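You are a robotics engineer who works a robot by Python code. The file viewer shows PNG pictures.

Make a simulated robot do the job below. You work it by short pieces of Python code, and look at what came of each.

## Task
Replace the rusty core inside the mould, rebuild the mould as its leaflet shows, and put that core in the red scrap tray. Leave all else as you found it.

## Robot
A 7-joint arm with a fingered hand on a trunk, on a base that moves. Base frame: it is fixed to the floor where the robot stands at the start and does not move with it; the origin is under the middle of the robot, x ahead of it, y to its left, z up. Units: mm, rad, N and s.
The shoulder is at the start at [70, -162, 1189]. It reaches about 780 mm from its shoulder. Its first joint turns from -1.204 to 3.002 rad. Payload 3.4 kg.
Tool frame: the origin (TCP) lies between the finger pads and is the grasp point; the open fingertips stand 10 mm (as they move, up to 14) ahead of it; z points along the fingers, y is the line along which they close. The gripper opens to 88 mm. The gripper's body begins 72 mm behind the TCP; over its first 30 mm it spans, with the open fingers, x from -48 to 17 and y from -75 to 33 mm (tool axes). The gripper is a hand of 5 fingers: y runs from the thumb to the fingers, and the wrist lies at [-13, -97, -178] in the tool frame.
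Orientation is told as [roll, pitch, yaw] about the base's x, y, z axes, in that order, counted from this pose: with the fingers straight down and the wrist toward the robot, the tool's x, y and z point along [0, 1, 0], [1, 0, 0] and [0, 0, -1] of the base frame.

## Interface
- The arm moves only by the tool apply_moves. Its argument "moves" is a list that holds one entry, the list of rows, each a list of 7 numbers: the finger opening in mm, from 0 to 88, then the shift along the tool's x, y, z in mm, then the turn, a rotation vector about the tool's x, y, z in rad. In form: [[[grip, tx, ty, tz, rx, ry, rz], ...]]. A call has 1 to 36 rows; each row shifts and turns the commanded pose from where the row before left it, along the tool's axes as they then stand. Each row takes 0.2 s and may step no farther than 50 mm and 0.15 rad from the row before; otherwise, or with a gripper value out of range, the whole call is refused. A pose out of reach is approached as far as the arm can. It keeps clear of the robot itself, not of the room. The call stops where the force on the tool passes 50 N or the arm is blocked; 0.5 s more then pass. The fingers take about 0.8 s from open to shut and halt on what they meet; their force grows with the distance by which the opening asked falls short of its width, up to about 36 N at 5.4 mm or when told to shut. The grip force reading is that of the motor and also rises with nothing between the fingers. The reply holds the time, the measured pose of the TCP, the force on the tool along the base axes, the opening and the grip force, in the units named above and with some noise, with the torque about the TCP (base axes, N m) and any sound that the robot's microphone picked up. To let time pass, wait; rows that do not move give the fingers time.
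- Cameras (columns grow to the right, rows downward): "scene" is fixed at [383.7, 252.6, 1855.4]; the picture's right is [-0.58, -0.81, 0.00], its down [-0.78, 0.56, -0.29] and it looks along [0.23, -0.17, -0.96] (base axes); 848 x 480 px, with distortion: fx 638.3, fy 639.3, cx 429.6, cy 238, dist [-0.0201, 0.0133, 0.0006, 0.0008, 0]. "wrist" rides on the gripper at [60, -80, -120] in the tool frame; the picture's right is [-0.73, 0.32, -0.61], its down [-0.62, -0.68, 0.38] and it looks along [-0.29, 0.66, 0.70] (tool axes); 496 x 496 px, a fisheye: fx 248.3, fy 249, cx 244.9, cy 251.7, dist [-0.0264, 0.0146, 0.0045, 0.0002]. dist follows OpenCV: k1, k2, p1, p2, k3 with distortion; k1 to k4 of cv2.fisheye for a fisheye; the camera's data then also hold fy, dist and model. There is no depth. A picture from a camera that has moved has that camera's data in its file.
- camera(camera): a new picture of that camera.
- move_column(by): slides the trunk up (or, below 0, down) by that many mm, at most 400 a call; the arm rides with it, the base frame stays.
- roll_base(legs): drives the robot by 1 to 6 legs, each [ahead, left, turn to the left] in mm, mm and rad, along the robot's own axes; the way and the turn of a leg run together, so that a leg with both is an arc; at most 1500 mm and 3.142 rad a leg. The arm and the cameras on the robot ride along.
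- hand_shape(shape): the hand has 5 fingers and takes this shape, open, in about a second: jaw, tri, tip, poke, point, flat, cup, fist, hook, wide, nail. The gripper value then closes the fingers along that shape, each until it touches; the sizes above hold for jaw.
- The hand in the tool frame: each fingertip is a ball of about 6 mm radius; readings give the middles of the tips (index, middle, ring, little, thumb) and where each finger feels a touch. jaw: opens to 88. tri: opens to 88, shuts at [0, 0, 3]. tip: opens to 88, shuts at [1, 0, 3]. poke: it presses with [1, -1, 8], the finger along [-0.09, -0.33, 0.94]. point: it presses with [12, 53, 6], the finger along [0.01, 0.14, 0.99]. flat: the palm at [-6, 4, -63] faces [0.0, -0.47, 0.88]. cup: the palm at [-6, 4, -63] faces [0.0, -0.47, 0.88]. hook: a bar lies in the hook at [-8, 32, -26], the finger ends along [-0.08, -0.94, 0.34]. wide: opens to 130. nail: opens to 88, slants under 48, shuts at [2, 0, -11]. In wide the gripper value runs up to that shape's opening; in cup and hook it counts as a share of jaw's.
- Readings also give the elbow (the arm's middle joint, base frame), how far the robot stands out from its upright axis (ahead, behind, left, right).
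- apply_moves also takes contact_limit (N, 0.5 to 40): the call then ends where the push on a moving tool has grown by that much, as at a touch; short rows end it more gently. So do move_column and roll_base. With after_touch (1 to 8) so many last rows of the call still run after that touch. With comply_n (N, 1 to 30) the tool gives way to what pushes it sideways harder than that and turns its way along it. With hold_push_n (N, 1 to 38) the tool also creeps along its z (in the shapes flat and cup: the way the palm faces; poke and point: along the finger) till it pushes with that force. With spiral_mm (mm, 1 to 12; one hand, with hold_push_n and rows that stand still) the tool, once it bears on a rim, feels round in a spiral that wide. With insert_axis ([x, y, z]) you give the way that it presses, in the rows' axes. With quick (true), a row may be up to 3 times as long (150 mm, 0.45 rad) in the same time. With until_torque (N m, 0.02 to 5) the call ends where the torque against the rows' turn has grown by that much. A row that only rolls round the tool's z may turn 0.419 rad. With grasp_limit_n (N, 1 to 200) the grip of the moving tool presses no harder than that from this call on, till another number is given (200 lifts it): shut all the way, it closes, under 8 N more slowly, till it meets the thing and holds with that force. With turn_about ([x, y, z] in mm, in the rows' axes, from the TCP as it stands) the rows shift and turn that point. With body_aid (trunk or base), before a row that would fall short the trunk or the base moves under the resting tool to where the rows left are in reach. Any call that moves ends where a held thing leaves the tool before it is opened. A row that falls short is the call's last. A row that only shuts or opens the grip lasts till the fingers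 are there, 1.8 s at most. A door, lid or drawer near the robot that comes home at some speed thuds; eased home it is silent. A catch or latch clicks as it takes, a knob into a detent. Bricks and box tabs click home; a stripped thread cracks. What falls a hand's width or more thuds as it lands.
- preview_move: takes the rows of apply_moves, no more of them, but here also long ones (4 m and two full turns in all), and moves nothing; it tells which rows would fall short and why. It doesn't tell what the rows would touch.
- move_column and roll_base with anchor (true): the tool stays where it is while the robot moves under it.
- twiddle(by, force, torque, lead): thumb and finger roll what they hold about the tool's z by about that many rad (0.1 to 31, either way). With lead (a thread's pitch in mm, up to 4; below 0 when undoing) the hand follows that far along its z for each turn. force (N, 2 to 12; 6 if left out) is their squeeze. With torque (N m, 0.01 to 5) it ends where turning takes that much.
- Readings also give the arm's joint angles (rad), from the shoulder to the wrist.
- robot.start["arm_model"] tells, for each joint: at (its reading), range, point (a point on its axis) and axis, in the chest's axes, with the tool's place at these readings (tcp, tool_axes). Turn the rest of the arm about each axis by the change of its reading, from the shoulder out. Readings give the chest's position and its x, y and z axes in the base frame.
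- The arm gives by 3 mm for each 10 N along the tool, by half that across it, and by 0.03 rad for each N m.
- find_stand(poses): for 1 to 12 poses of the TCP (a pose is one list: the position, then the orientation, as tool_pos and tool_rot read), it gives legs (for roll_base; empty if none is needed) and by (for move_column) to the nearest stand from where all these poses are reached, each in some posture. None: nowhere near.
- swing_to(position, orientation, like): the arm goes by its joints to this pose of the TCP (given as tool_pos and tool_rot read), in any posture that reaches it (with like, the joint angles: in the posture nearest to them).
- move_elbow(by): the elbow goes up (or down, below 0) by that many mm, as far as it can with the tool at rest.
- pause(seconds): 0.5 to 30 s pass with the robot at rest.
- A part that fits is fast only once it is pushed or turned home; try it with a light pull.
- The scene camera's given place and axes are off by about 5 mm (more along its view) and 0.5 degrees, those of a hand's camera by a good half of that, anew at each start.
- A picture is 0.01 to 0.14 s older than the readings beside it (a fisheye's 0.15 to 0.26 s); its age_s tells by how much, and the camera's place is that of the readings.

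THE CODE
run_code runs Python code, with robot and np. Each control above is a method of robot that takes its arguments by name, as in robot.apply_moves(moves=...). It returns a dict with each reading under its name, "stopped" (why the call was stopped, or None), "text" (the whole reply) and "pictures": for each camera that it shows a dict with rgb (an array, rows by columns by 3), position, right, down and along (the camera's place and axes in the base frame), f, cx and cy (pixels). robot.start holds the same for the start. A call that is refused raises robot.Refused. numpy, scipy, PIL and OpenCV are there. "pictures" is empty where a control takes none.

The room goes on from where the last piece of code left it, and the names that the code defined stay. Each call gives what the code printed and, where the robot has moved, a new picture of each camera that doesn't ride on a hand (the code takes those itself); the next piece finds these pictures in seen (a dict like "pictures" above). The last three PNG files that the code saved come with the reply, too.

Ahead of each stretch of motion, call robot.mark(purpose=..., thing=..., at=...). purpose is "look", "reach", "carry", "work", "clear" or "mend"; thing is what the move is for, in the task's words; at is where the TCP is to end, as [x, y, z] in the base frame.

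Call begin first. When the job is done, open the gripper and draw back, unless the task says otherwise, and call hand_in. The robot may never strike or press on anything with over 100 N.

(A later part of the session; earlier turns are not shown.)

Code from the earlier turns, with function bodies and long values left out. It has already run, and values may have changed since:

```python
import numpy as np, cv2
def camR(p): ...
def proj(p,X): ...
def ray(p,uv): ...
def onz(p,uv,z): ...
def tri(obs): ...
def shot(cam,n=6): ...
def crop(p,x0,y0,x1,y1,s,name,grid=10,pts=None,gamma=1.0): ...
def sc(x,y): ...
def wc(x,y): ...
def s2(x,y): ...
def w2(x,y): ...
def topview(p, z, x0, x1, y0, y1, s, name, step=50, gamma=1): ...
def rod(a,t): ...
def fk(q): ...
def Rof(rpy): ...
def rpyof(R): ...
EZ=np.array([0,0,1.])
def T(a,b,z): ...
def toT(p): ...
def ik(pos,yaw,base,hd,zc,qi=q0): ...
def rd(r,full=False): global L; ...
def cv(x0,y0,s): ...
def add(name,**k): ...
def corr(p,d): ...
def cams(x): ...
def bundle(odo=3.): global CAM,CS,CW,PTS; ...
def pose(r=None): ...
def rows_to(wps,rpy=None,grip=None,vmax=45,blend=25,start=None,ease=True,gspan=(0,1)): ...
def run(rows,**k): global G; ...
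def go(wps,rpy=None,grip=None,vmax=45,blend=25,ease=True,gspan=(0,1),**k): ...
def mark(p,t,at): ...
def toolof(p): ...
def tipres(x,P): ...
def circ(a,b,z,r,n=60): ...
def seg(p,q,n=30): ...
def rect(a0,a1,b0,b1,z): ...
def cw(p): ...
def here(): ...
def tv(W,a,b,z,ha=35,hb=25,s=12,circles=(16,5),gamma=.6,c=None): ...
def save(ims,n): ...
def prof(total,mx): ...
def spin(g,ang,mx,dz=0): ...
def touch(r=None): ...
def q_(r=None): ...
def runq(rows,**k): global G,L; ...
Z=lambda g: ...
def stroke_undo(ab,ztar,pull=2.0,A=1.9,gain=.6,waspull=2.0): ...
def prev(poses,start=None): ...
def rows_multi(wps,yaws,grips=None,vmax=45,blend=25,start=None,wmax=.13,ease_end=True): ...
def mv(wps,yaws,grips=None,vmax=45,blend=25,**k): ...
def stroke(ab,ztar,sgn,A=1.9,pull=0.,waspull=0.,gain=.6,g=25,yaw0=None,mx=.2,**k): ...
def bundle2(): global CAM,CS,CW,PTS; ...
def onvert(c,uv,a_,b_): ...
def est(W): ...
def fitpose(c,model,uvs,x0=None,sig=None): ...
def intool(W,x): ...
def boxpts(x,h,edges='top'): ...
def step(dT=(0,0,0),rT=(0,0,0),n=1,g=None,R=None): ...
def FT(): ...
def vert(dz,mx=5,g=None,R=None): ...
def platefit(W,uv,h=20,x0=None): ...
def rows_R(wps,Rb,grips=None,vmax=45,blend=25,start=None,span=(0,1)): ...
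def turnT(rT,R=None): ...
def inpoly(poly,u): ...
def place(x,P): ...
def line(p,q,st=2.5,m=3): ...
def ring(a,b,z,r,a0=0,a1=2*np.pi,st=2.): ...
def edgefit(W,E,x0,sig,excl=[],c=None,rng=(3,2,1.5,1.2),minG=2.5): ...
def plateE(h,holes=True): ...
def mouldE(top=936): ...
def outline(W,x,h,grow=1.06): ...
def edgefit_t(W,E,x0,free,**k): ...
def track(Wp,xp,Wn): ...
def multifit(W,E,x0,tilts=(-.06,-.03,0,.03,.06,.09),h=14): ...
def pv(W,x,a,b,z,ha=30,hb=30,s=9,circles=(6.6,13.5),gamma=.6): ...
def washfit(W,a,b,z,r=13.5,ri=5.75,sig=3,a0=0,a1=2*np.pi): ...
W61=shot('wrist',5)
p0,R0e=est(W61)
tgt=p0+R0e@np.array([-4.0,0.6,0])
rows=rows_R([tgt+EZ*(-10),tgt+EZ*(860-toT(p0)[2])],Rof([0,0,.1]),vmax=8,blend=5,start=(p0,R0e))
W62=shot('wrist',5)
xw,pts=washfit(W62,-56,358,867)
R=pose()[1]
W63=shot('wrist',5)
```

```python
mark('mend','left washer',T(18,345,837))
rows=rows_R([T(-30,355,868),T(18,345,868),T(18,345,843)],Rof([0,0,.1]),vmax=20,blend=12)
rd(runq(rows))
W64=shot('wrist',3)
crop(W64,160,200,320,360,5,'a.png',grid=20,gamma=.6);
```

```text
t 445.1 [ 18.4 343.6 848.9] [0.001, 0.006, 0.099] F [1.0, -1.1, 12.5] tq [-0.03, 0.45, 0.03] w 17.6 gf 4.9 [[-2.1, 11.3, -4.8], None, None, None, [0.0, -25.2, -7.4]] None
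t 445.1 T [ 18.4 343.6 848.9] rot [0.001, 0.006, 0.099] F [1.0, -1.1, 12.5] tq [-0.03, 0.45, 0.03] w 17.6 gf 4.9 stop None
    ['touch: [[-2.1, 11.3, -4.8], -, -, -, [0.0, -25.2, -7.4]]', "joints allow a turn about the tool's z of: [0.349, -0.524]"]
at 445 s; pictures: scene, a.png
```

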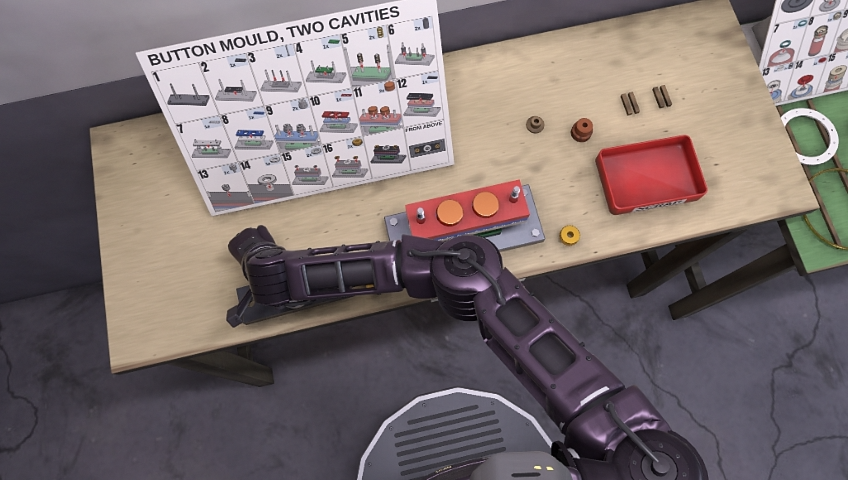

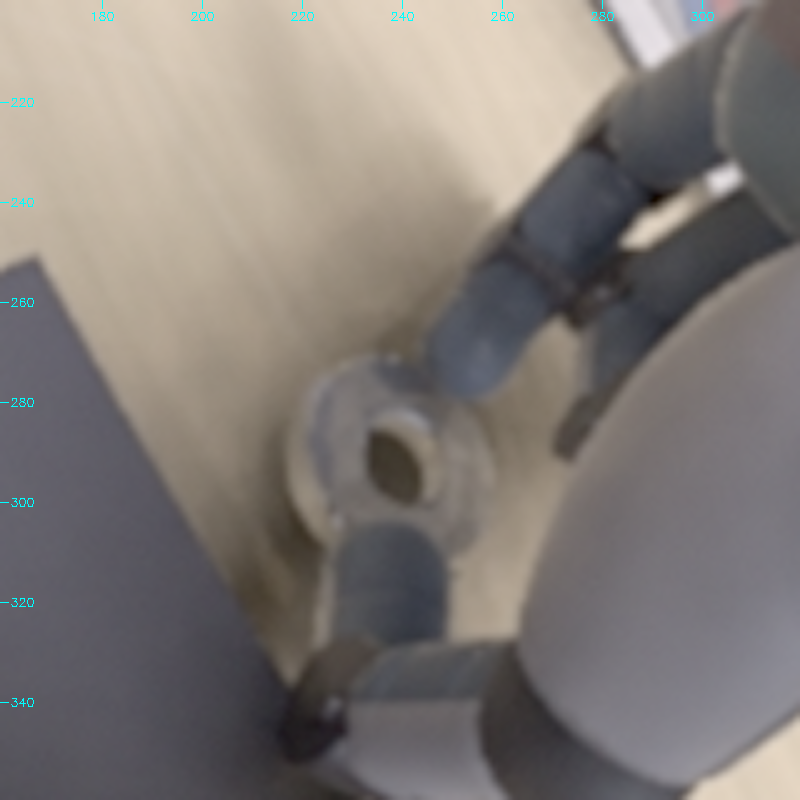

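```python
R=pose()[1]
mark('mend','left washer',T(38,345,838))
rows=step((2,0,7),g=0,R=R)+step((9,0,0),g=0,R=R)+step((8,0,-1),g=0,R=R)
rd(runq(rows))
R=pose()[1]
rd(runq(vert(-13,3,g=0,R=R),contact_limit=2.5));FT()
W65=shot('wrist',3)
crop(W65,160,200,320,360,5,'a.png',grid=20,gamma=.6);
```

```text
t 446.1 [ 37.7 344.3 850.5] [0.0, -0.003, 0.1] F [-0.8, 0.6, 0.4] tq [-0.02, 0.04, 0.0] w 17.6 gf 5.3 [[-0.8, 11.4, -4.7], None, None, None, [0.0, -14.1, -5.2]] None
t 446.1 T [ 37.7 344.3 850.5] rot [0.0, -0.003, 0.1] F [-0.8, 0.6, 0.4] tq [-0.02, 0.04, 0.0] w 17.6 gf 5.3 stop None
    ['touch: [[-0.8, 11.4, -4.7], -, -, -, [0.0, -14.1, -5.2]]', "joints allow a turn about the tool's z of: [0.175, -0.524]"]
t 448.2 [ 37.8 343.6 838.8] [0.0, -0.004, 0.1] F [-0.3, 0.0, 1.4] tq [0.0, -0.02, -0.01] w 17.9 gf 5.1 [[0.2, 11.2, -4.8], None, None, None, [0.7, -14.4, -5.4]] stopped in row 6: the force on the tool changed by as much as was asked; the commanded pose now lies on the row's line, as far along as the tool got
t 448.2 T [ 37.8 343.6 838.8] rot [0.0, -0.004, 0.1] F [-0.3, 0.0, 1.4] tq [0.0, -0.02, -0.01] w 17.9 gf 5.1 stop stopped in row 6: the force on the tool changed by as much as was asked; the commanded pose now lies on the row's line, as far along as the tool got
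    ['touch: [[0.2, 11.2, -4.8], -, -, -, [0.7, -14.4, -5.4]]', "joints allow a turn about the tool's z of: [0.175, -0.524]", "stopped in row 6: the force on the tool changed by as much as was asked; the commanded pose now lies on the row's line, as far along as the tool got"]
   F(e1,e2,z) [-0.3 -0.1  1.4] T [ 0.01 -0.02 -0.01]
at 448 s; pictures: scene, a.png
```

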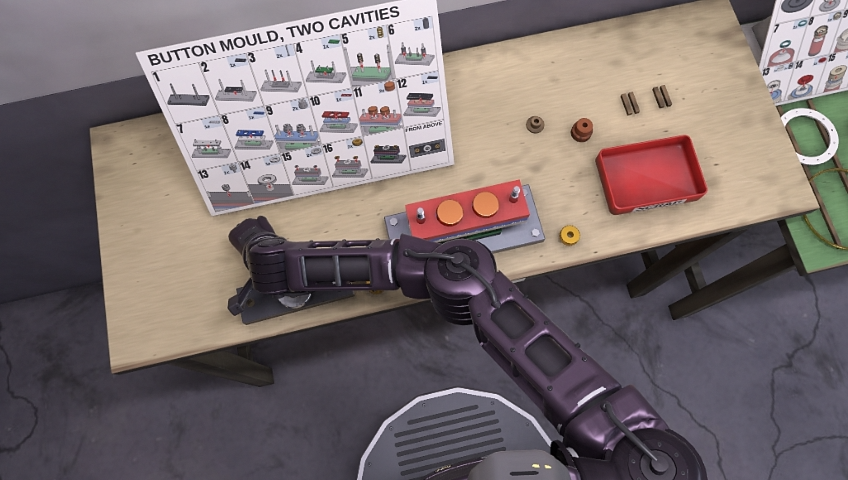

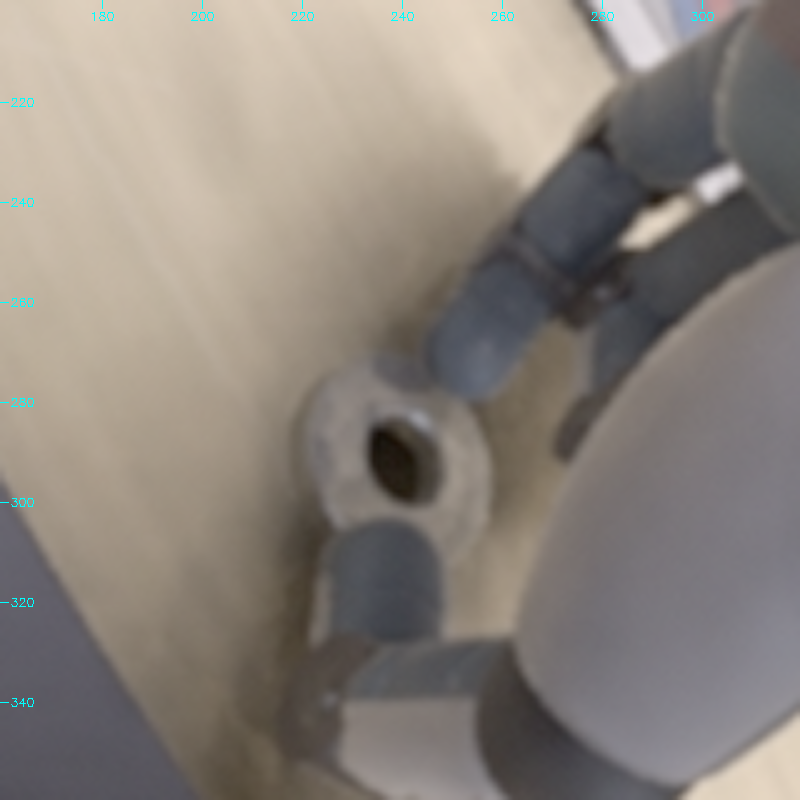

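```python
WLp=toT(pose()[0]);print(WLp)
rd(runq([Z(28),Z(36)]))
mark('mend','right washer',T(-44,216,868))
p=pose()[0]
rows=rows_R([p+EZ*45,T(0,260,895),T(-44,215.5,892),T(-44,215.5,872)],Rof([0,0,-.36]),grips=[38]*4,vmax=32,blend=18,span=(.2,.8))
rd(runq(rows+[Z(38),Z(38)]))
W66=shot('wrist',5)
xw,pts=washfit(W66,-44,217,866.5,r=13.2)
print(intool(W66,xw))
crop(W66,100,160,340,400,4,'a.png',grid=20,gamma=.6,pts=pts);
```

```text
[ 37.80774532 343.57129448 838.8       ]
t 449.7 [ 37.6 343.7 838.4] [0.0, -0.004, 0.1] F [-0.1, -0.38, 0.47] tq [0.0, 0.01, 0.0] w 36.9 gf 0.1 None None
t 449.7 T [ 37.6 343.7 838.4] rot [0.0, -0.004, 0.1] F [-0.1, 0.0, 1.0] tq [0.0, 0.01, 0.0] w 36.9 gf 0.1 stop None
    ['mean force: [-0.1, -0.38, 0.47]', "joints allow a turn about the tool's z of: [0.175, -0.524]"]
t 452.4 [-43.9 216.6 872.4] [-0.003, 0.004, -0.36] F [-0.35, 0.22, 0.13] tq [-0.02, 0.01, 0.01] w 38.6 gf 0.0 None None
t 452.4 T [-43.9 216.6 872.4] rot [-0.003, 0.004, -0.36] F [0.0, 0.8, -0.2] tq [-0.02, 0.01, 0.01] w 38.6 gf 0.0 stop None
    ['mean force: [-0.35, 0.22, 0.13]', "joints allow a turn about the tool's z of: [0.698, -1.396]"]
fit [-43.579 216.749 866.5     0.      0.     -0.   ] sd [0.069 0.074 0.01  0.    0.    0.   ] n 47 rms 0.39
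[ 0.53 -0.14  5.71]
at 452 s; pictures: scene, a.png
```

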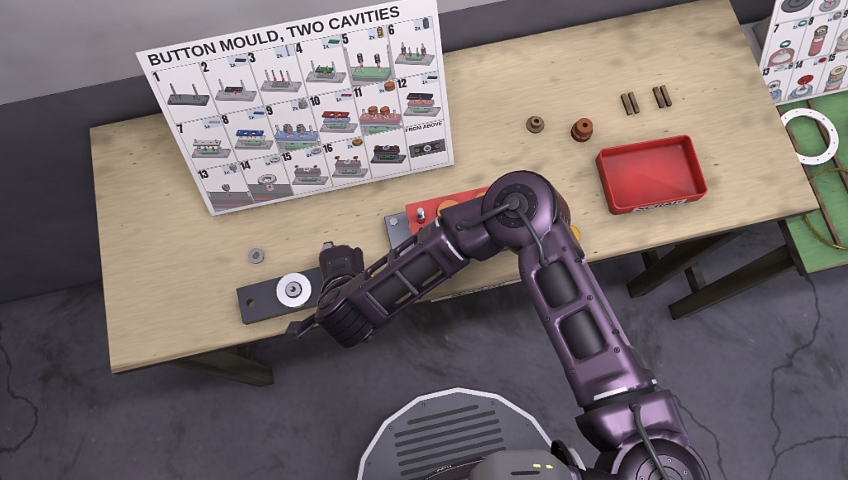

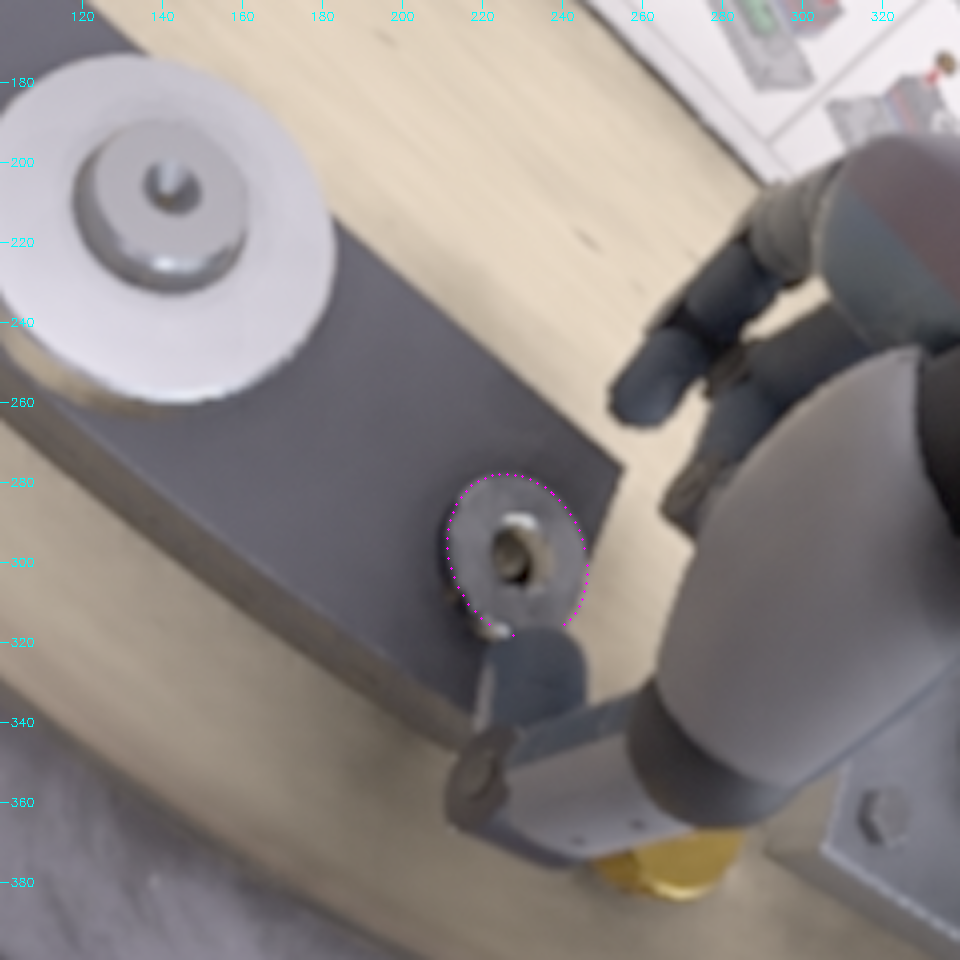

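```python
R=pose()[1]
rows=step((0.2,-.6,-8),R=R)+step((0,-.2,-5),R=R)+step((0,0,-2),R=R)
rd(runq(rows))
rd(runq([Z(38)]*3,hold_push_n=3))
rd(runq([Z(0),Z(0)],hold_push_n=3,grasp_limit_n=5),True)
R=pose()[1]
rd(runq(step((0,0,14),n=2,g=0,R=R)+[Z(0)]))
W67=shot('wrist',5)
crop(W67,160,200,320,360,5,'a.png',grid=20,gamma=.6);
```

```text
t 453.1 [-43.3 215.8 857.4] [-0.005, 0.004, -0.36] F [1.0, 0.1, 0.3] tq [-0.02, -0.03, -0.02] w 38.6 gf 0.1 None None
t 453.1 T [-43.3 215.8 857.4] rot [-0.005, 0.004, -0.36] F [1.0, 0.1, 0.3] tq [-0.02, -0.03, -0.02] w 38.6 gf 0.1 stop None
    ["joints allow a turn about the tool's z of: [0.698, -1.396]"]
t 454.1 [-43.9 214.8 855.7] [-0.003, 0.002, -0.36] F [-0.14, -0.03, 0.5] tq [0.01, -0.07, 0.03] w 38.7 gf 0.0 [[5.2, 23.5, -5.3], None, None, None, None] None
t 454.1 T [-43.9 214.8 855.7] rot [-0.003, 0.002, -0.36] F [1.1, 0.6, 3.5] tq [0.01, -0.07, 0.03] w 38.7 gf 0.0 stop None
    ['mean force: [-0.14, -0.03, 0.5]', 'touch: [[5.2, 23.5, -5.3], -, -, -, -]', "joints allow a turn about the tool's z of: [0.698, -1.745]"]
t 455.7 [-44.2 214.5 855.5] [-0.003, 0.002, -0.36] F [-0.24, -0.38, 2.34] tq [0.0, 0.03, 0.0] w 21.2 gf 5.3 [[2.2, 12.0, -8.5], None, None, None, [-0.6, -14.5, -8.3]] None
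t 455.7 T [-44.2 214.5 855.5] rot [-0.003, 0.002, -0.36] F [-0.9, 0.1, 3.0] tq [0.0, 0.03, 0.0] w 21.2 gf 5.3 stop None
    ['mean force: [-0.24, -0.38, 2.34]', 'touch: [[2.2, 12.0, -8.5], -, -, -, [-0.6, -14.5, -8.3]]', "joints allow a turn about the tool's z of: [0.698, -1.745]"]
time_s: 455.7
tool_pos: [650.7, 237.6, 855.5]
tool_rot: [-0.003, 0.002, -0.36]
contact_force: [-0.9, 0.1, 3.0]
mean force: [-0.24, -0.38, 2.34]
torque: [0.0, 0.03, 0.0]
width: 21.2
gripper_force: 5.3
shape: nail
fingertips: [[2.0, 15.6, -10.9], [-7.5, -2.5, -44.0], [-20.9, -6.0, -50.1], [-29.4, -7.1, -56.2], [2.4, -17.4, -11.3]]
touch: [[2.2, 12.0, -8.5], -, -, -, [-0.6, -14.5, -8.3]]
joint angles: [1.471, -0.042, -2.032, 1.78, -2.403, 1.396, -1.105]
elbow: [508.8, 28.1, 1142.1]
joints allow a turn about the tool's z of: [0.698, -1.745]
trunk travel left (down, up): [-672.0, 268.0]
robot x, y, heading: [212.9, 289.0, -0.4]
stands out: [474.0, 261.0, 261.0, 261.0]
chest position: [212.2, 286.4, 1187.1]
chest axes: [[0.9206, -0.3904, -0.0004], [0.3904, 0.9206, 0.0008], [0.0001, -0.0009, 1.0]]
t 456.5 [-43.8 215.1 868.4] [-0.003, 0.004, -0.36] F [0.9, -0.2, 0.3] tq [-0.03, 0.0, -0.01] w 20.6 gf 5.1 [[1.7, 12.8, -6.4], None, None, None, [0.0, -13.9, -5.9]] None
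t 456.5 T [-43.8 215.1 868.4] rot [-0.003, 0.004, -0.36] F [0.9, -0.2, 0.3] tq [-0.03, 0.0, -0.01] w 20.6 gf 5.1 stop None
    ['touch: [[1.7, 12.8, -6.4], -, -, -, [0.0, -13.9, -5.9]]', "joints allow a turn about the tool's z of: [0.698, -1.745]"]
at 457 s; pictures: scene, a.png
```

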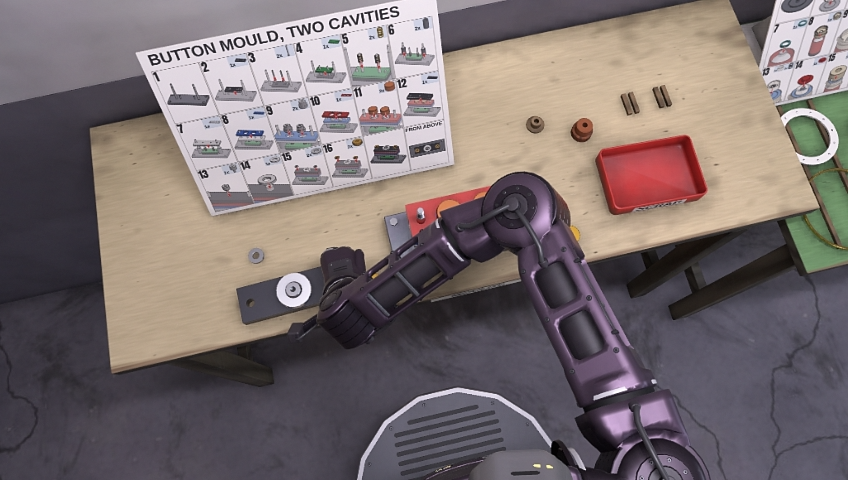

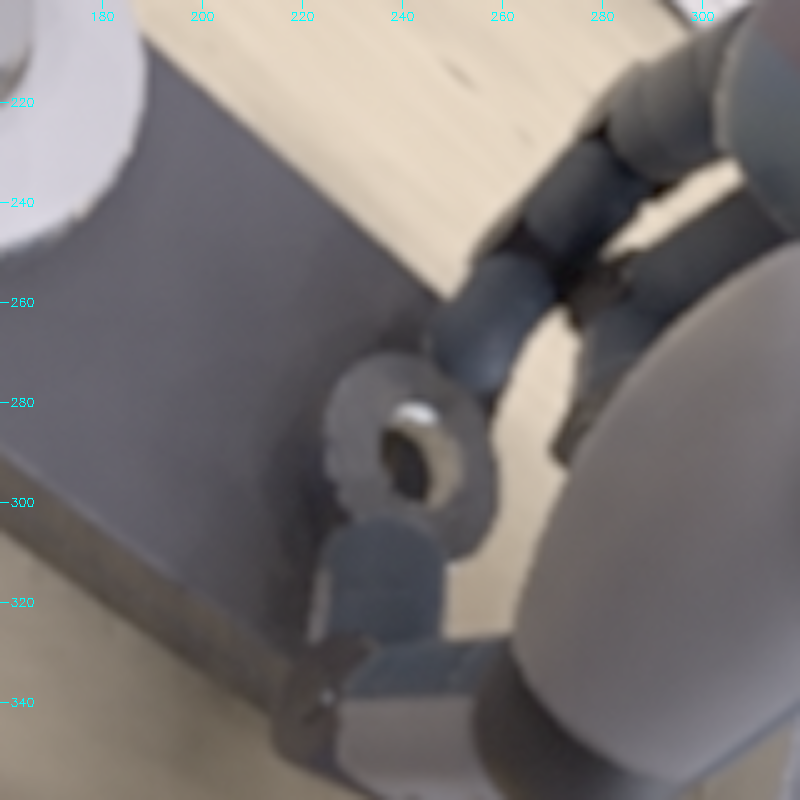

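```python
mark('mend','right washer',T(42,212,837))
rows=rows_R([T(42,212,870),T(42,212,845)],Rof([0,0,-.36]),vmax=22,blend=12)
rd(runq(rows))
R=pose()[1]
rd(runq(vert(-10,2.5,g=0,R=R),contact_limit=2.5));FT()
W68=shot('wrist',3)
crop(W68,160,200,320,360,5,'a.png',grid=20,gamma=.6);
```

```text
t 458.4 [ 43.  213.1 844. ] [0.002, -0.006, -0.359] F [-0.2, -0.5, 0.0] tq [-0.02, 0.04, 0.02] w 20.1 gf 4.4 [[1.0, 11.8, -6.0], None, None, None, [0.3, -12.8, -5.2]] None
t 458.4 T [ 43.  213.1 844. ] rot [0.002, -0.006, -0.359] F [-0.2, -0.5, 0.0] tq [-0.02, 0.04, 0.02] w 20.1 gf 4.4 stop None
    ['touch: [[1.0, 11.8, -6.0], -, -, -, [0.3, -12.8, -5.2]]', "joints allow a turn about the tool's z of: [0.873, -0.873]"]
t 460.1 [ 41.5 213.9 837.8] [0.002, -0.006, -0.359] F [0.1, 0.6, 1.4] tq [0.02, -0.01, 0.02] w 20.7 gf 4.7 [[1.5, 12.1, -6.4], None, None, None, [-0.3, -12.6, -6.3]] stopped in row 5: the force on the tool changed by as much as was asked; the commanded pose now lies on the row's line, as far along as the tool got
t 460.1 T [ 41.5 213.9 837.8] rot [0.002, -0.006, -0.359] F [0.1, 0.6, 1.4] tq [0.02, -0.01, 0.02] w 20.7 gf 4.7 stop stopped in row 5: the force on the tool changed by as much as was asked; the commanded pose now lies on the row's line, as far along as the tool got
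    ['touch: [[1.5, 12.1, -6.4], -, -, -, [-0.3, -12.6, -6.3]]', "joints allow a turn about the tool's z of: [0.873, -0.873]", "stopped in row 5: the force on the tool changed by as much as was asked; the commanded pose now lies on the row's line, as far along as the tool got"]
   F(e1,e2,z) [-0.1  0.6  1.4] T [ 0.02 -0.    0.02]
at 460 s; pictures: scene, a.png
```

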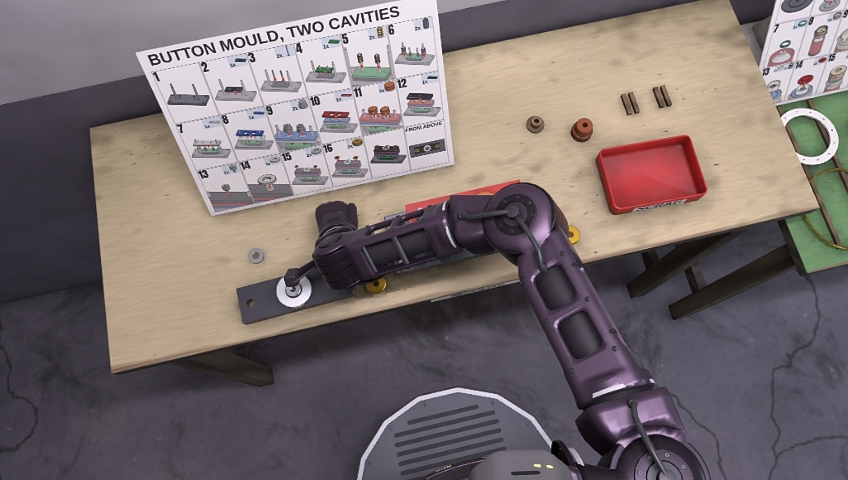

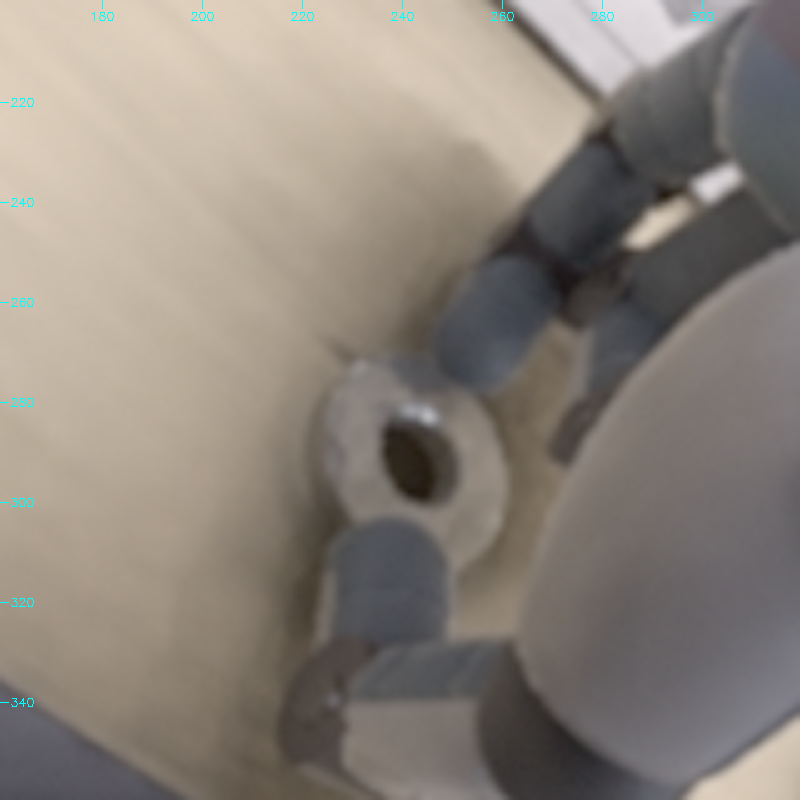

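```python
WRp=toT(pose()[0]);print(WRp)
rd(runq([Z(28),Z(36)]))
mark('reach','top plate',T(-43.4,292,854))
p=pose()[0]
rows=rows_R([p+EZ*55,T(-43.4,292,905),T(-43.4,292,890)],Rof([0,0,-.36]),grips=[40,46,46],vmax=32,blend=18)
rd(runq(rows))
rd(robot.hand_shape(shape='tri'),True);G=88
W69=shot('wrist',5)
x69,pts=edgefit(W69,plateE(20,False)+ring(0,72.3,0,6.6,st=1.5)+ring(0,-72.3,0,6.6,st=1.5),[-43.4,292.4,861.7,0,0,.032],[3,3,.5,.003,.003,.03],rng=(5,3,2,1.5,1.2))
print(intool(W69,x69),toT(est(W69)[0]))
crop(W69,60,140,400,460,3,'a.png',grid=20,gamma=.6,pts=pts);
```

```text
[ 41.54475807 213.91823923 837.8       ]
t 461.7 [ 41.5 213.5 837.7] [0.002, -0.006, -0.359] F [0.32, 0.24, 0.45] tq [0.03, 0.0, 0.02] w 36.3 gf 0.0 None None
t 461.7 T [ 41.5 213.5 837.7] rot [0.002, -0.006, -0.359] F [1.1, -0.7, 0.3] tq [0.03, 0.0, 0.02] w 36.3 gf 0.0 stop None
    ['mean force: [0.32, 0.24, 0.45]', "joints allow a turn about the tool's z of: [0.873, -0.873]"]
t 463.7 [-42.3 292.3 888.6] [-0.003, 0.004, -0.359] F [0.2, -0.5, 0.0] tq [-0.04, -0.01, -0.02] w 46.6 gf 0.0 None None
t 463.7 T [-42.3 292.3 888.6] rot [-0.003, 0.004, -0.359] F [0.2, -0.5, 0.0] tq [-0.04, -0.01, -0.02] w 46.6 gf 0.0 stop None
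    ["joints allow a turn about the tool's z of: [0.175, -1.222]"]
t 464.6 T [-42.3 292.1 888.8] rot [-0.001, 0.004, -0.359] F [0.0, 0.5, -0.3] tq [-0.04, 0.01, -0.03] w 81.4 gf 0.0 stop None
time_s: 464.6
tool_pos: [682.2, 308.5, 888.8]
tool_rot: [-0.001, 0.004, -0.359]
contact_force: [0.0, 0.5, -0.3]
torque: [-0.04, 0.01, -0.03]
width: 81.4
gripper_force: 0.0
shape: tri
fingertips: [[6.9, 48.1, 3.0], [-7.3, 46.0, 4.1], [-21.1, -6.2, -46.2], [-30.6, -7.5, -52.0], [0.6, -48.4, 2.4]]
joint angles: [1.496, -0.253, -1.936, 1.543, -2.272, 1.415, -1.201]
elbow: [521.6, 96.9, 1156.7]
trunk travel left (down, up): [-676.0, 264.0]
robot x, y, heading: [212.9, 289.0, -0.4]
stands out: [488.0, 261.0, 276.0, 261.0]
chest position: [213.5, 285.8, 1189.3]
chest axes: [[0.9206, -0.3904, -0.0008], [0.3904, 0.9206, 0.0002], [0.0007, -0.0005, 1.0]]
fit [-42.409 290.953 862.042   0.001  -0.006   0.034] sd [0.045 0.065 0.097 0.002 0.002 0.001] n 217 rms 0.28
[-0.34 -0.15 26.6 ] [-42.22933826 291.69058123 888.72243307]
at 466 s; pictures: scene, a.png
```

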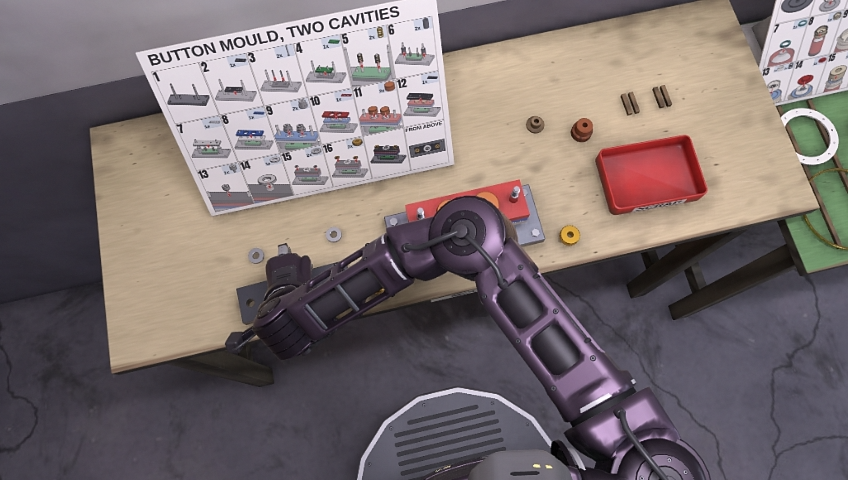

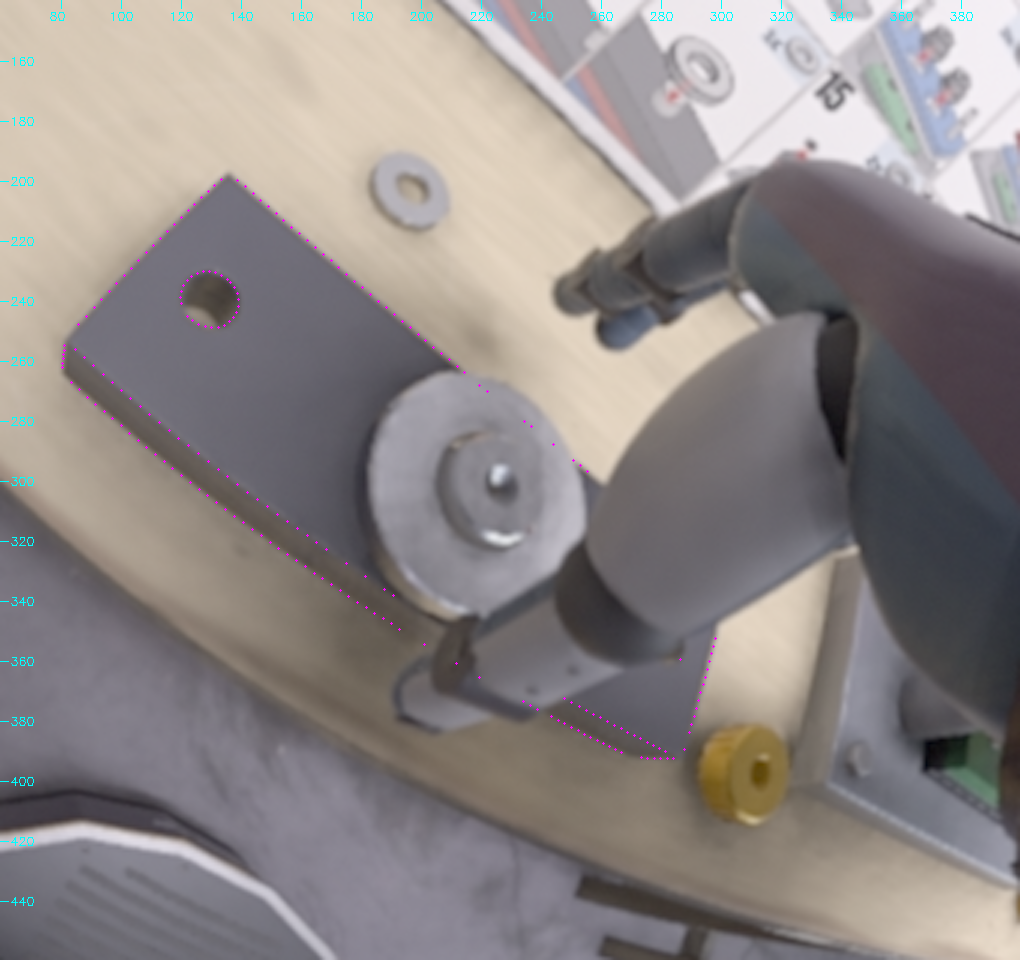

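```python
R=pose()[1]
ws=prof(-34.3,9)
rows=[]
for i,w in enumerate(ws): rows+=step((0,-.2*w,-34.3*w),g=float(np.interp(i,[0,len(ws)-1],[82,68])),R=R)
rd(runq(rows+[Z(68)]));FT()
W70=shot('wrist',5)
x70,pts=edgefit(W70,plateE(20,False)+ring(0,72.3,0,6.6,st=1.5)+ring(0,-72.3,0,6.6,st=1.5),x69,[3,3,.5,.003,.003,.03],rng=(5,3,2,1.5,1.2))
print(intool(W70,x70),toT(est(W70)[0]));print(L['fingertips'])
```

```text
t 469.3 [-44.6 290.1 853.9] [-0.001, 0.004, -0.359] F [-0.7, 0.4, 0.4] tq [0.04, -0.03, 0.0] w 67.8 gf 0.0 [[6.2, 29.7, -9.4], None, None, None, [1.6, -27.7, 3.4]] None
t 469.3 T [-44.6 290.1 853.9] rot [-0.001, 0.004, -0.359] F [-0.7, 0.4, 0.4] tq [0.04, -0.03, 0.0] w 67.8 gf 0.0 stop None
    ['touch: [[6.2, 29.7, -9.4], -, -, -, [1.6, -27.7, 3.4]]', "joints allow a turn about the tool's z of: [0.175, -1.222]"]
   F(e1,e2,z) [-0.8  0.1  0.4] T [ 0.05 -0.01  0.  ]
fit [-43.922 291.803 861.774  -0.001  -0.01    0.034] sd [0.044 0.068 0.076 0.001 0.002 0.001] n 223 rms 0.32
[ 0.9   1.21 -7.35] [-44.86290095 290.49091382 854.16550358]
[[7.0, 39.3, 5.3], [-6.7, 36.7, 2.4], [-21.2, -5.6, -49.2], [-30.0, -6.5, -53.7], [0.5, -33.4, 3.2]]
at 469 s; pictures: scene
```

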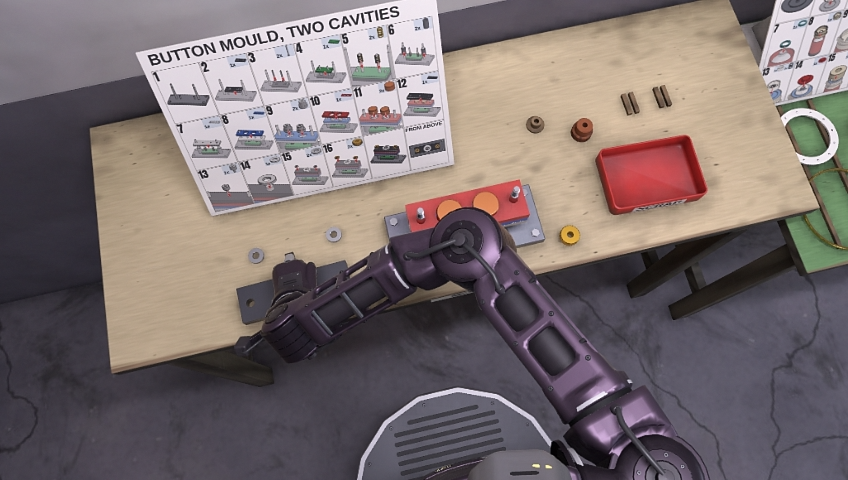

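```python
R=pose()[1]
rd(runq(step((.5,.6,0),g=60,R=R)+[Z(0)],grasp_limit_n=9));print(L['fingertips'])
rd(runq([Z(0),Z(0)],grasp_limit_n=200));print(L['fingertips']);FT()
W71=shot('wrist',5)
x71,pts=edgefit(W71,plateE(20,False)+ring(0,72.3,0,6.6,st=1.5)+ring(0,-72.3,0,6.6,st=1.5),x70,[3,3,.5,.02,.02,.03],rng=(5,3,2,1.5,1.2))
print(intool(W71,x71),toT(est(W71)[0]))
crop(W71,60,140,400,460,3,'a.png',grid=20,gamma=.6,pts=pts);
```

```text
t 470.8 [-44.3 290.7 853.9] [-0.003, 0.005, -0.358] F [-1.5, -0.4, -0.6] tq [0.03, 0.0, 0.02] w 57.9 gf 9.3 [None, [-6.8, 30.5, 3.9], None, None, [-0.2, -26.5, 3.6]] None
t 470.8 T [-44.3 290.7 853.9] rot [-0.003, 0.005, -0.358] F [-1.5, -0.4, -0.6] tq [0.03, 0.0, 0.02] w 57.9 gf 9.3 stop None
    ['touch: [-, [-6.8, 30.5, 3.9], -, -, [-0.2, -26.5, 3.6]]', "joints allow a turn about the tool's z of: [0.175, -1.222]"]
[[7.5, 36.8, 4.1], [-6.7, 35.0, 3.2], [-20.7, -6.1, -52.8], [-29.6, -6.8, -58.5], [-0.4, -30.9, 3.4]]
t 471.7 [-43.6 290.6 854.4] [-0.003, 0.005, -0.358] F [-1.26, -0.2, 0.04] tq [-0.03, -0.03, 0.04] w 51.0 gf 23.9 [[7.6, 31.9, 4.8], [-7.9, 30.9, 2.3], None, None, [0.4, -26.1, 2.8]] None
t 471.7 T [-43.6 290.6 854.4] rot [-0.003, 0.005, -0.358] F [-0.3, -0.5, 0.0] tq [-0.03, -0.03, 0.04] w 51.0 gf 23.9 stop None
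    ['mean force: [-1.26, -0.2, 0.04]', 'touch: [[7.6, 31.9, 4.8], [-7.9, 30.9, 2.3], -, -, [0.4, -26.1, 2.8]]', "joints allow a turn about the tool's z of: [0.175, -1.222]"]
[[7.3, 34.9, 3.7], [-7.8, 35.0, 3.6], [-21.4, -4.2, -53.3], [-31.1, -5.4, -56.4], [1.5, -29.6, 2.9]]
   F(e1,e2,z) [-1.1 -0.7  0. ] T [-0.02 -0.04  0.04]
fit [-41.236 292.737 861.304  -0.005  -0.013   0.02 ] sd [0.045 0.07  0.074 0.001 0.002 0.001] n 225 rms 0.29
[ 0.99  2.49 -7.25] [-43.66596323 291.14156624 854.23025556]
at 472 s; pictures: scene, a.png
```

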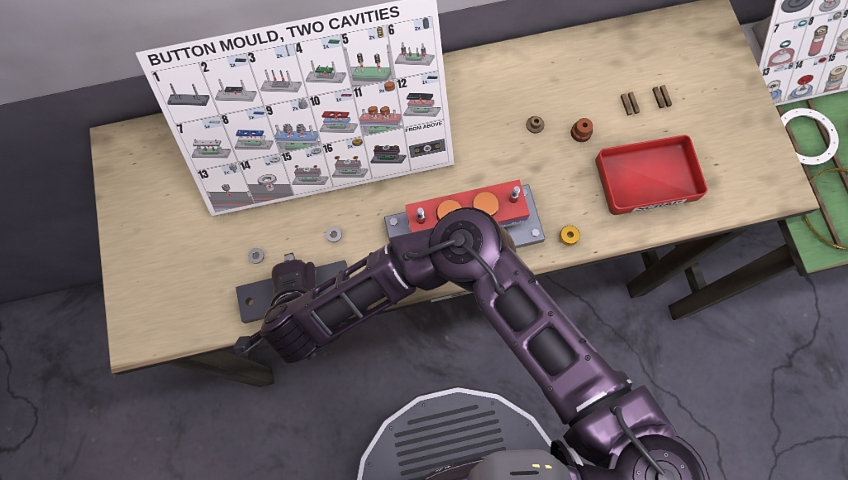

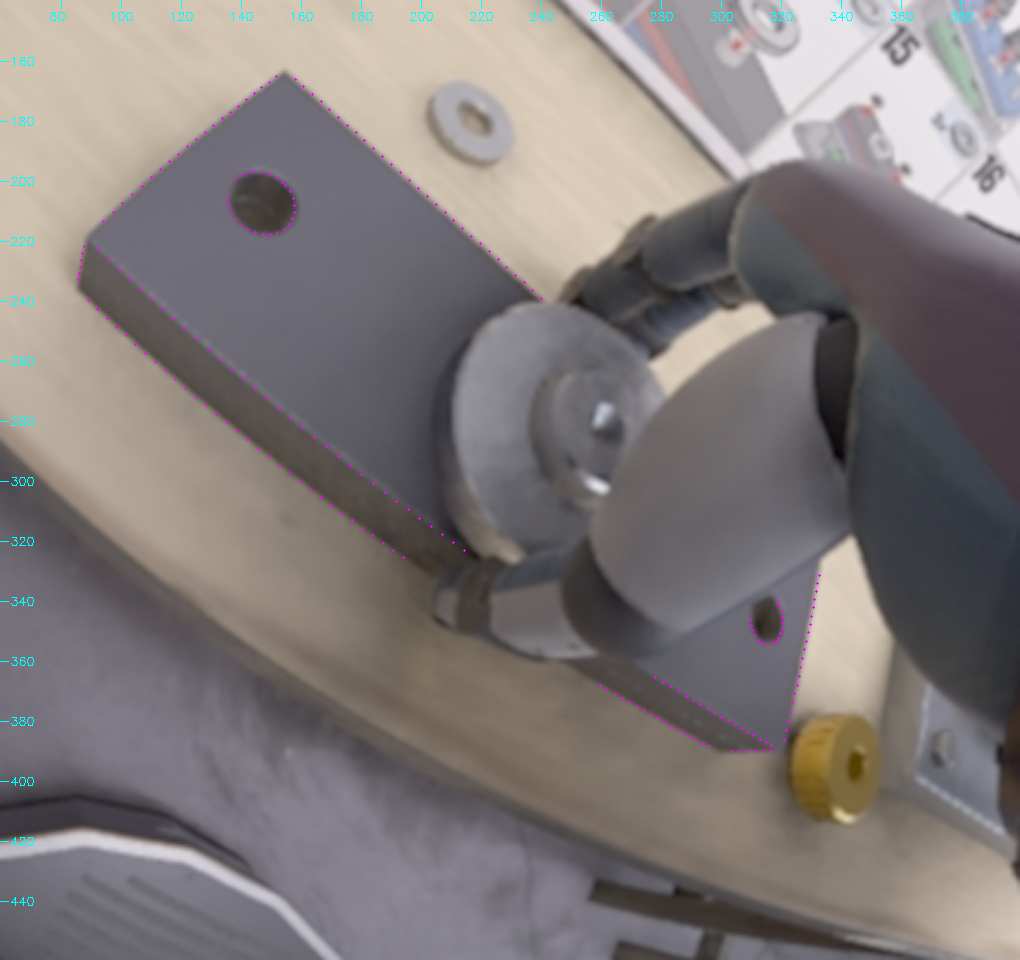

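```python
mark('carry','top plate',T(-4.4,1.3,1012))
R=pose()[1]
rd(runq(vert(20,5,g=0,R=R)+[Z(0),Z(0)]));FT();print(L['fingertips'])
W72=shot('wrist',5)
EP=plateE(20,False)+ring(0,72.3,0,6.6,st=1.5)+ring(0,-72.3,0,6.6,st=1.5)
x72,pts=multifit(W72,EP,track(W71,x71,W72),tilts=(-.06,-.03,0,.03,.06),h=20)
crop(W72,60,140,400,460,3,'a.png',grid=20,gamma=.6,pts=pts);
```

```text
t 473.4 [-42.2 291.7 875.2] [-0.005, 0.005, -0.361] F [0.22, -0.25, -5.81] tq [0.02, 0.05, -0.02] w 45.7 gf 35.9 [[7.2, 32.3, 4.8], [-6.1, 31.8, 3.5], None, None, [1.1, -25.8, 3.1]] None
t 473.4 T [-42.2 291.7 875.2] rot [-0.005, 0.005, -0.361] F [-0.1, 0.7, -5.5] tq [0.02, 0.05, -0.02] w 45.7 gf 35.9 stop None
    ['mean force: [0.22, -0.25, -5.81]', 'touch: [[7.2, 32.3, 4.8], [-6.1, 31.8, 3.5], -, -, [1.1, -25.8, 3.1]]', "joints allow a turn about the tool's z of: [0.175, -1.222]"]
   F(e1,e2,z) [ 0.3 -0.1 -5.8] T [-0.    0.05 -0.02]
[[6.7, 35.2, 4.7], [-7.1, 35.2, 2.6], [-21.5, -2.9, -55.1], [-31.5, -5.0, -59.0], [1.0, -29.3, 3.2]]
fit [-39.271 293.51  881.053  -0.008  -0.004   0.02 ] sd [0.05  0.077 0.081 0.002 0.002 0.001] n 219 rms 0.31 in tool [ 1.23  2.76 -6.89]
   hole bottom [-40.6 365.3 860.5]
   hole bottom [-37.7 221.4 861.6]
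at 473 s; pictures: scene, a.png
```

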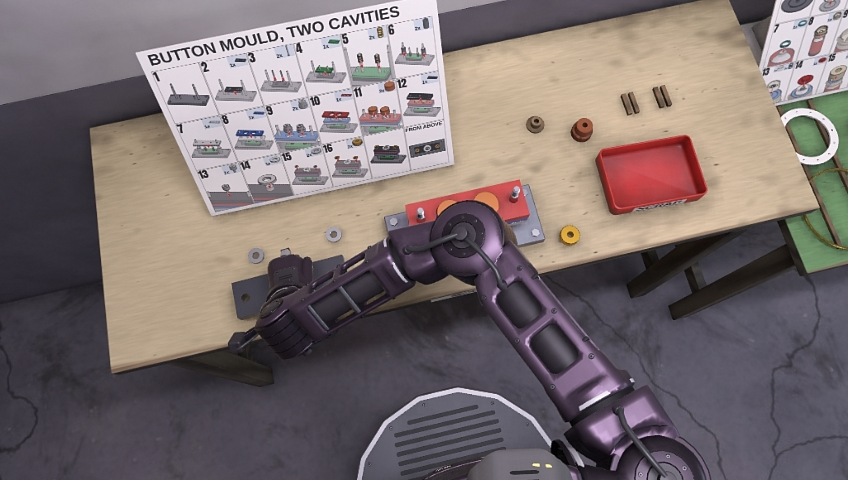

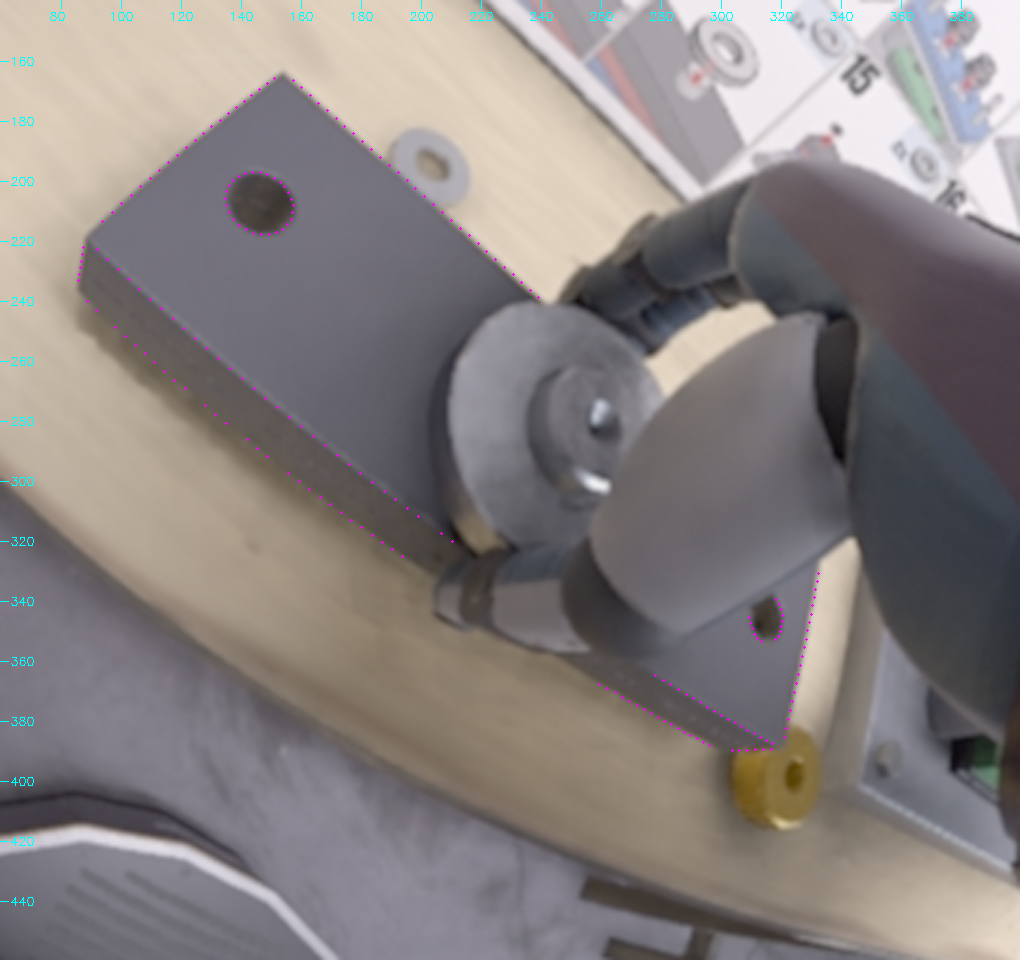

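```python
rows=rows_R([T(-42,285,1032),T(-4.2,1.1,1032),T(-4.2,1.1,1018)],Rof([0,0,-.381]),vmax=32,blend=30,start=est(W72))
rows+=vert(-7,3,g=0,R=Rof([0,0,-.381]))+[Z(0)]*2
print(len(rows))
rd(runq(rows));FT();print(L['fingertips'])
W73=shot('wrist',6)
x73,pts=multifit(W73,EP,track(W72,x72,W73),tilts=(-.04,-.02,0,.02,.04),h=20)
crop(W73,60,140,400,460,3,'a.png',grid=20,gamma=.6,pts=pts);
```

```text
22
t 478.4 [  -5.7    0.2 1011.9] [0.003, 0.0, -0.381] F [0.02, 0.11, -5.55] tq [0.02, 0.01, 0.02] w 44.4 gf 36.4 [[6.5, 31.9, 5.2], [-7.0, 32.0, 3.1], None, None, [1.6, -25.8, 2.3]] None
t 478.4 T [  -5.7    0.2 1011.9] rot [0.003, 0.0, -0.381] F [0.7, 0.3, -5.9] tq [0.02, 0.01, 0.02] w 44.4 gf 36.4 stop None
    ['mean force: [0.02, 0.11, -5.55]', 'touch: [[6.5, 31.9, 5.2], [-7.0, 32.0, 3.1], -, -, [1.6, -25.8, 2.3]]', "joints allow a turn about the tool's z of: [1.745, -0.698]"]
   F(e1,e2,z) [-0.   0.1 -5.6] T [0.01 0.02 0.02]
[[6.7, 35.2, 4.7], [-7.4, 34.2, 3.7], [-21.5, -2.9, -55.1], [-31.4, -3.2, -59.5], [1.0, -29.3, 3.2]]
fit [  -2.551    1.967 1016.668   -0.019   -0.017   -0.009] sd [0.053 0.079 0.086 0.002 0.002 0.001] n 224 rms 0.34 in tool [ 1.63  2.8  -6.37]
   hole bottom [ -1.6  73.6 995.3]
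   hole bottom [ -2.9 -70.4 998. ]
at 478 s; pictures: scene, a.png
```

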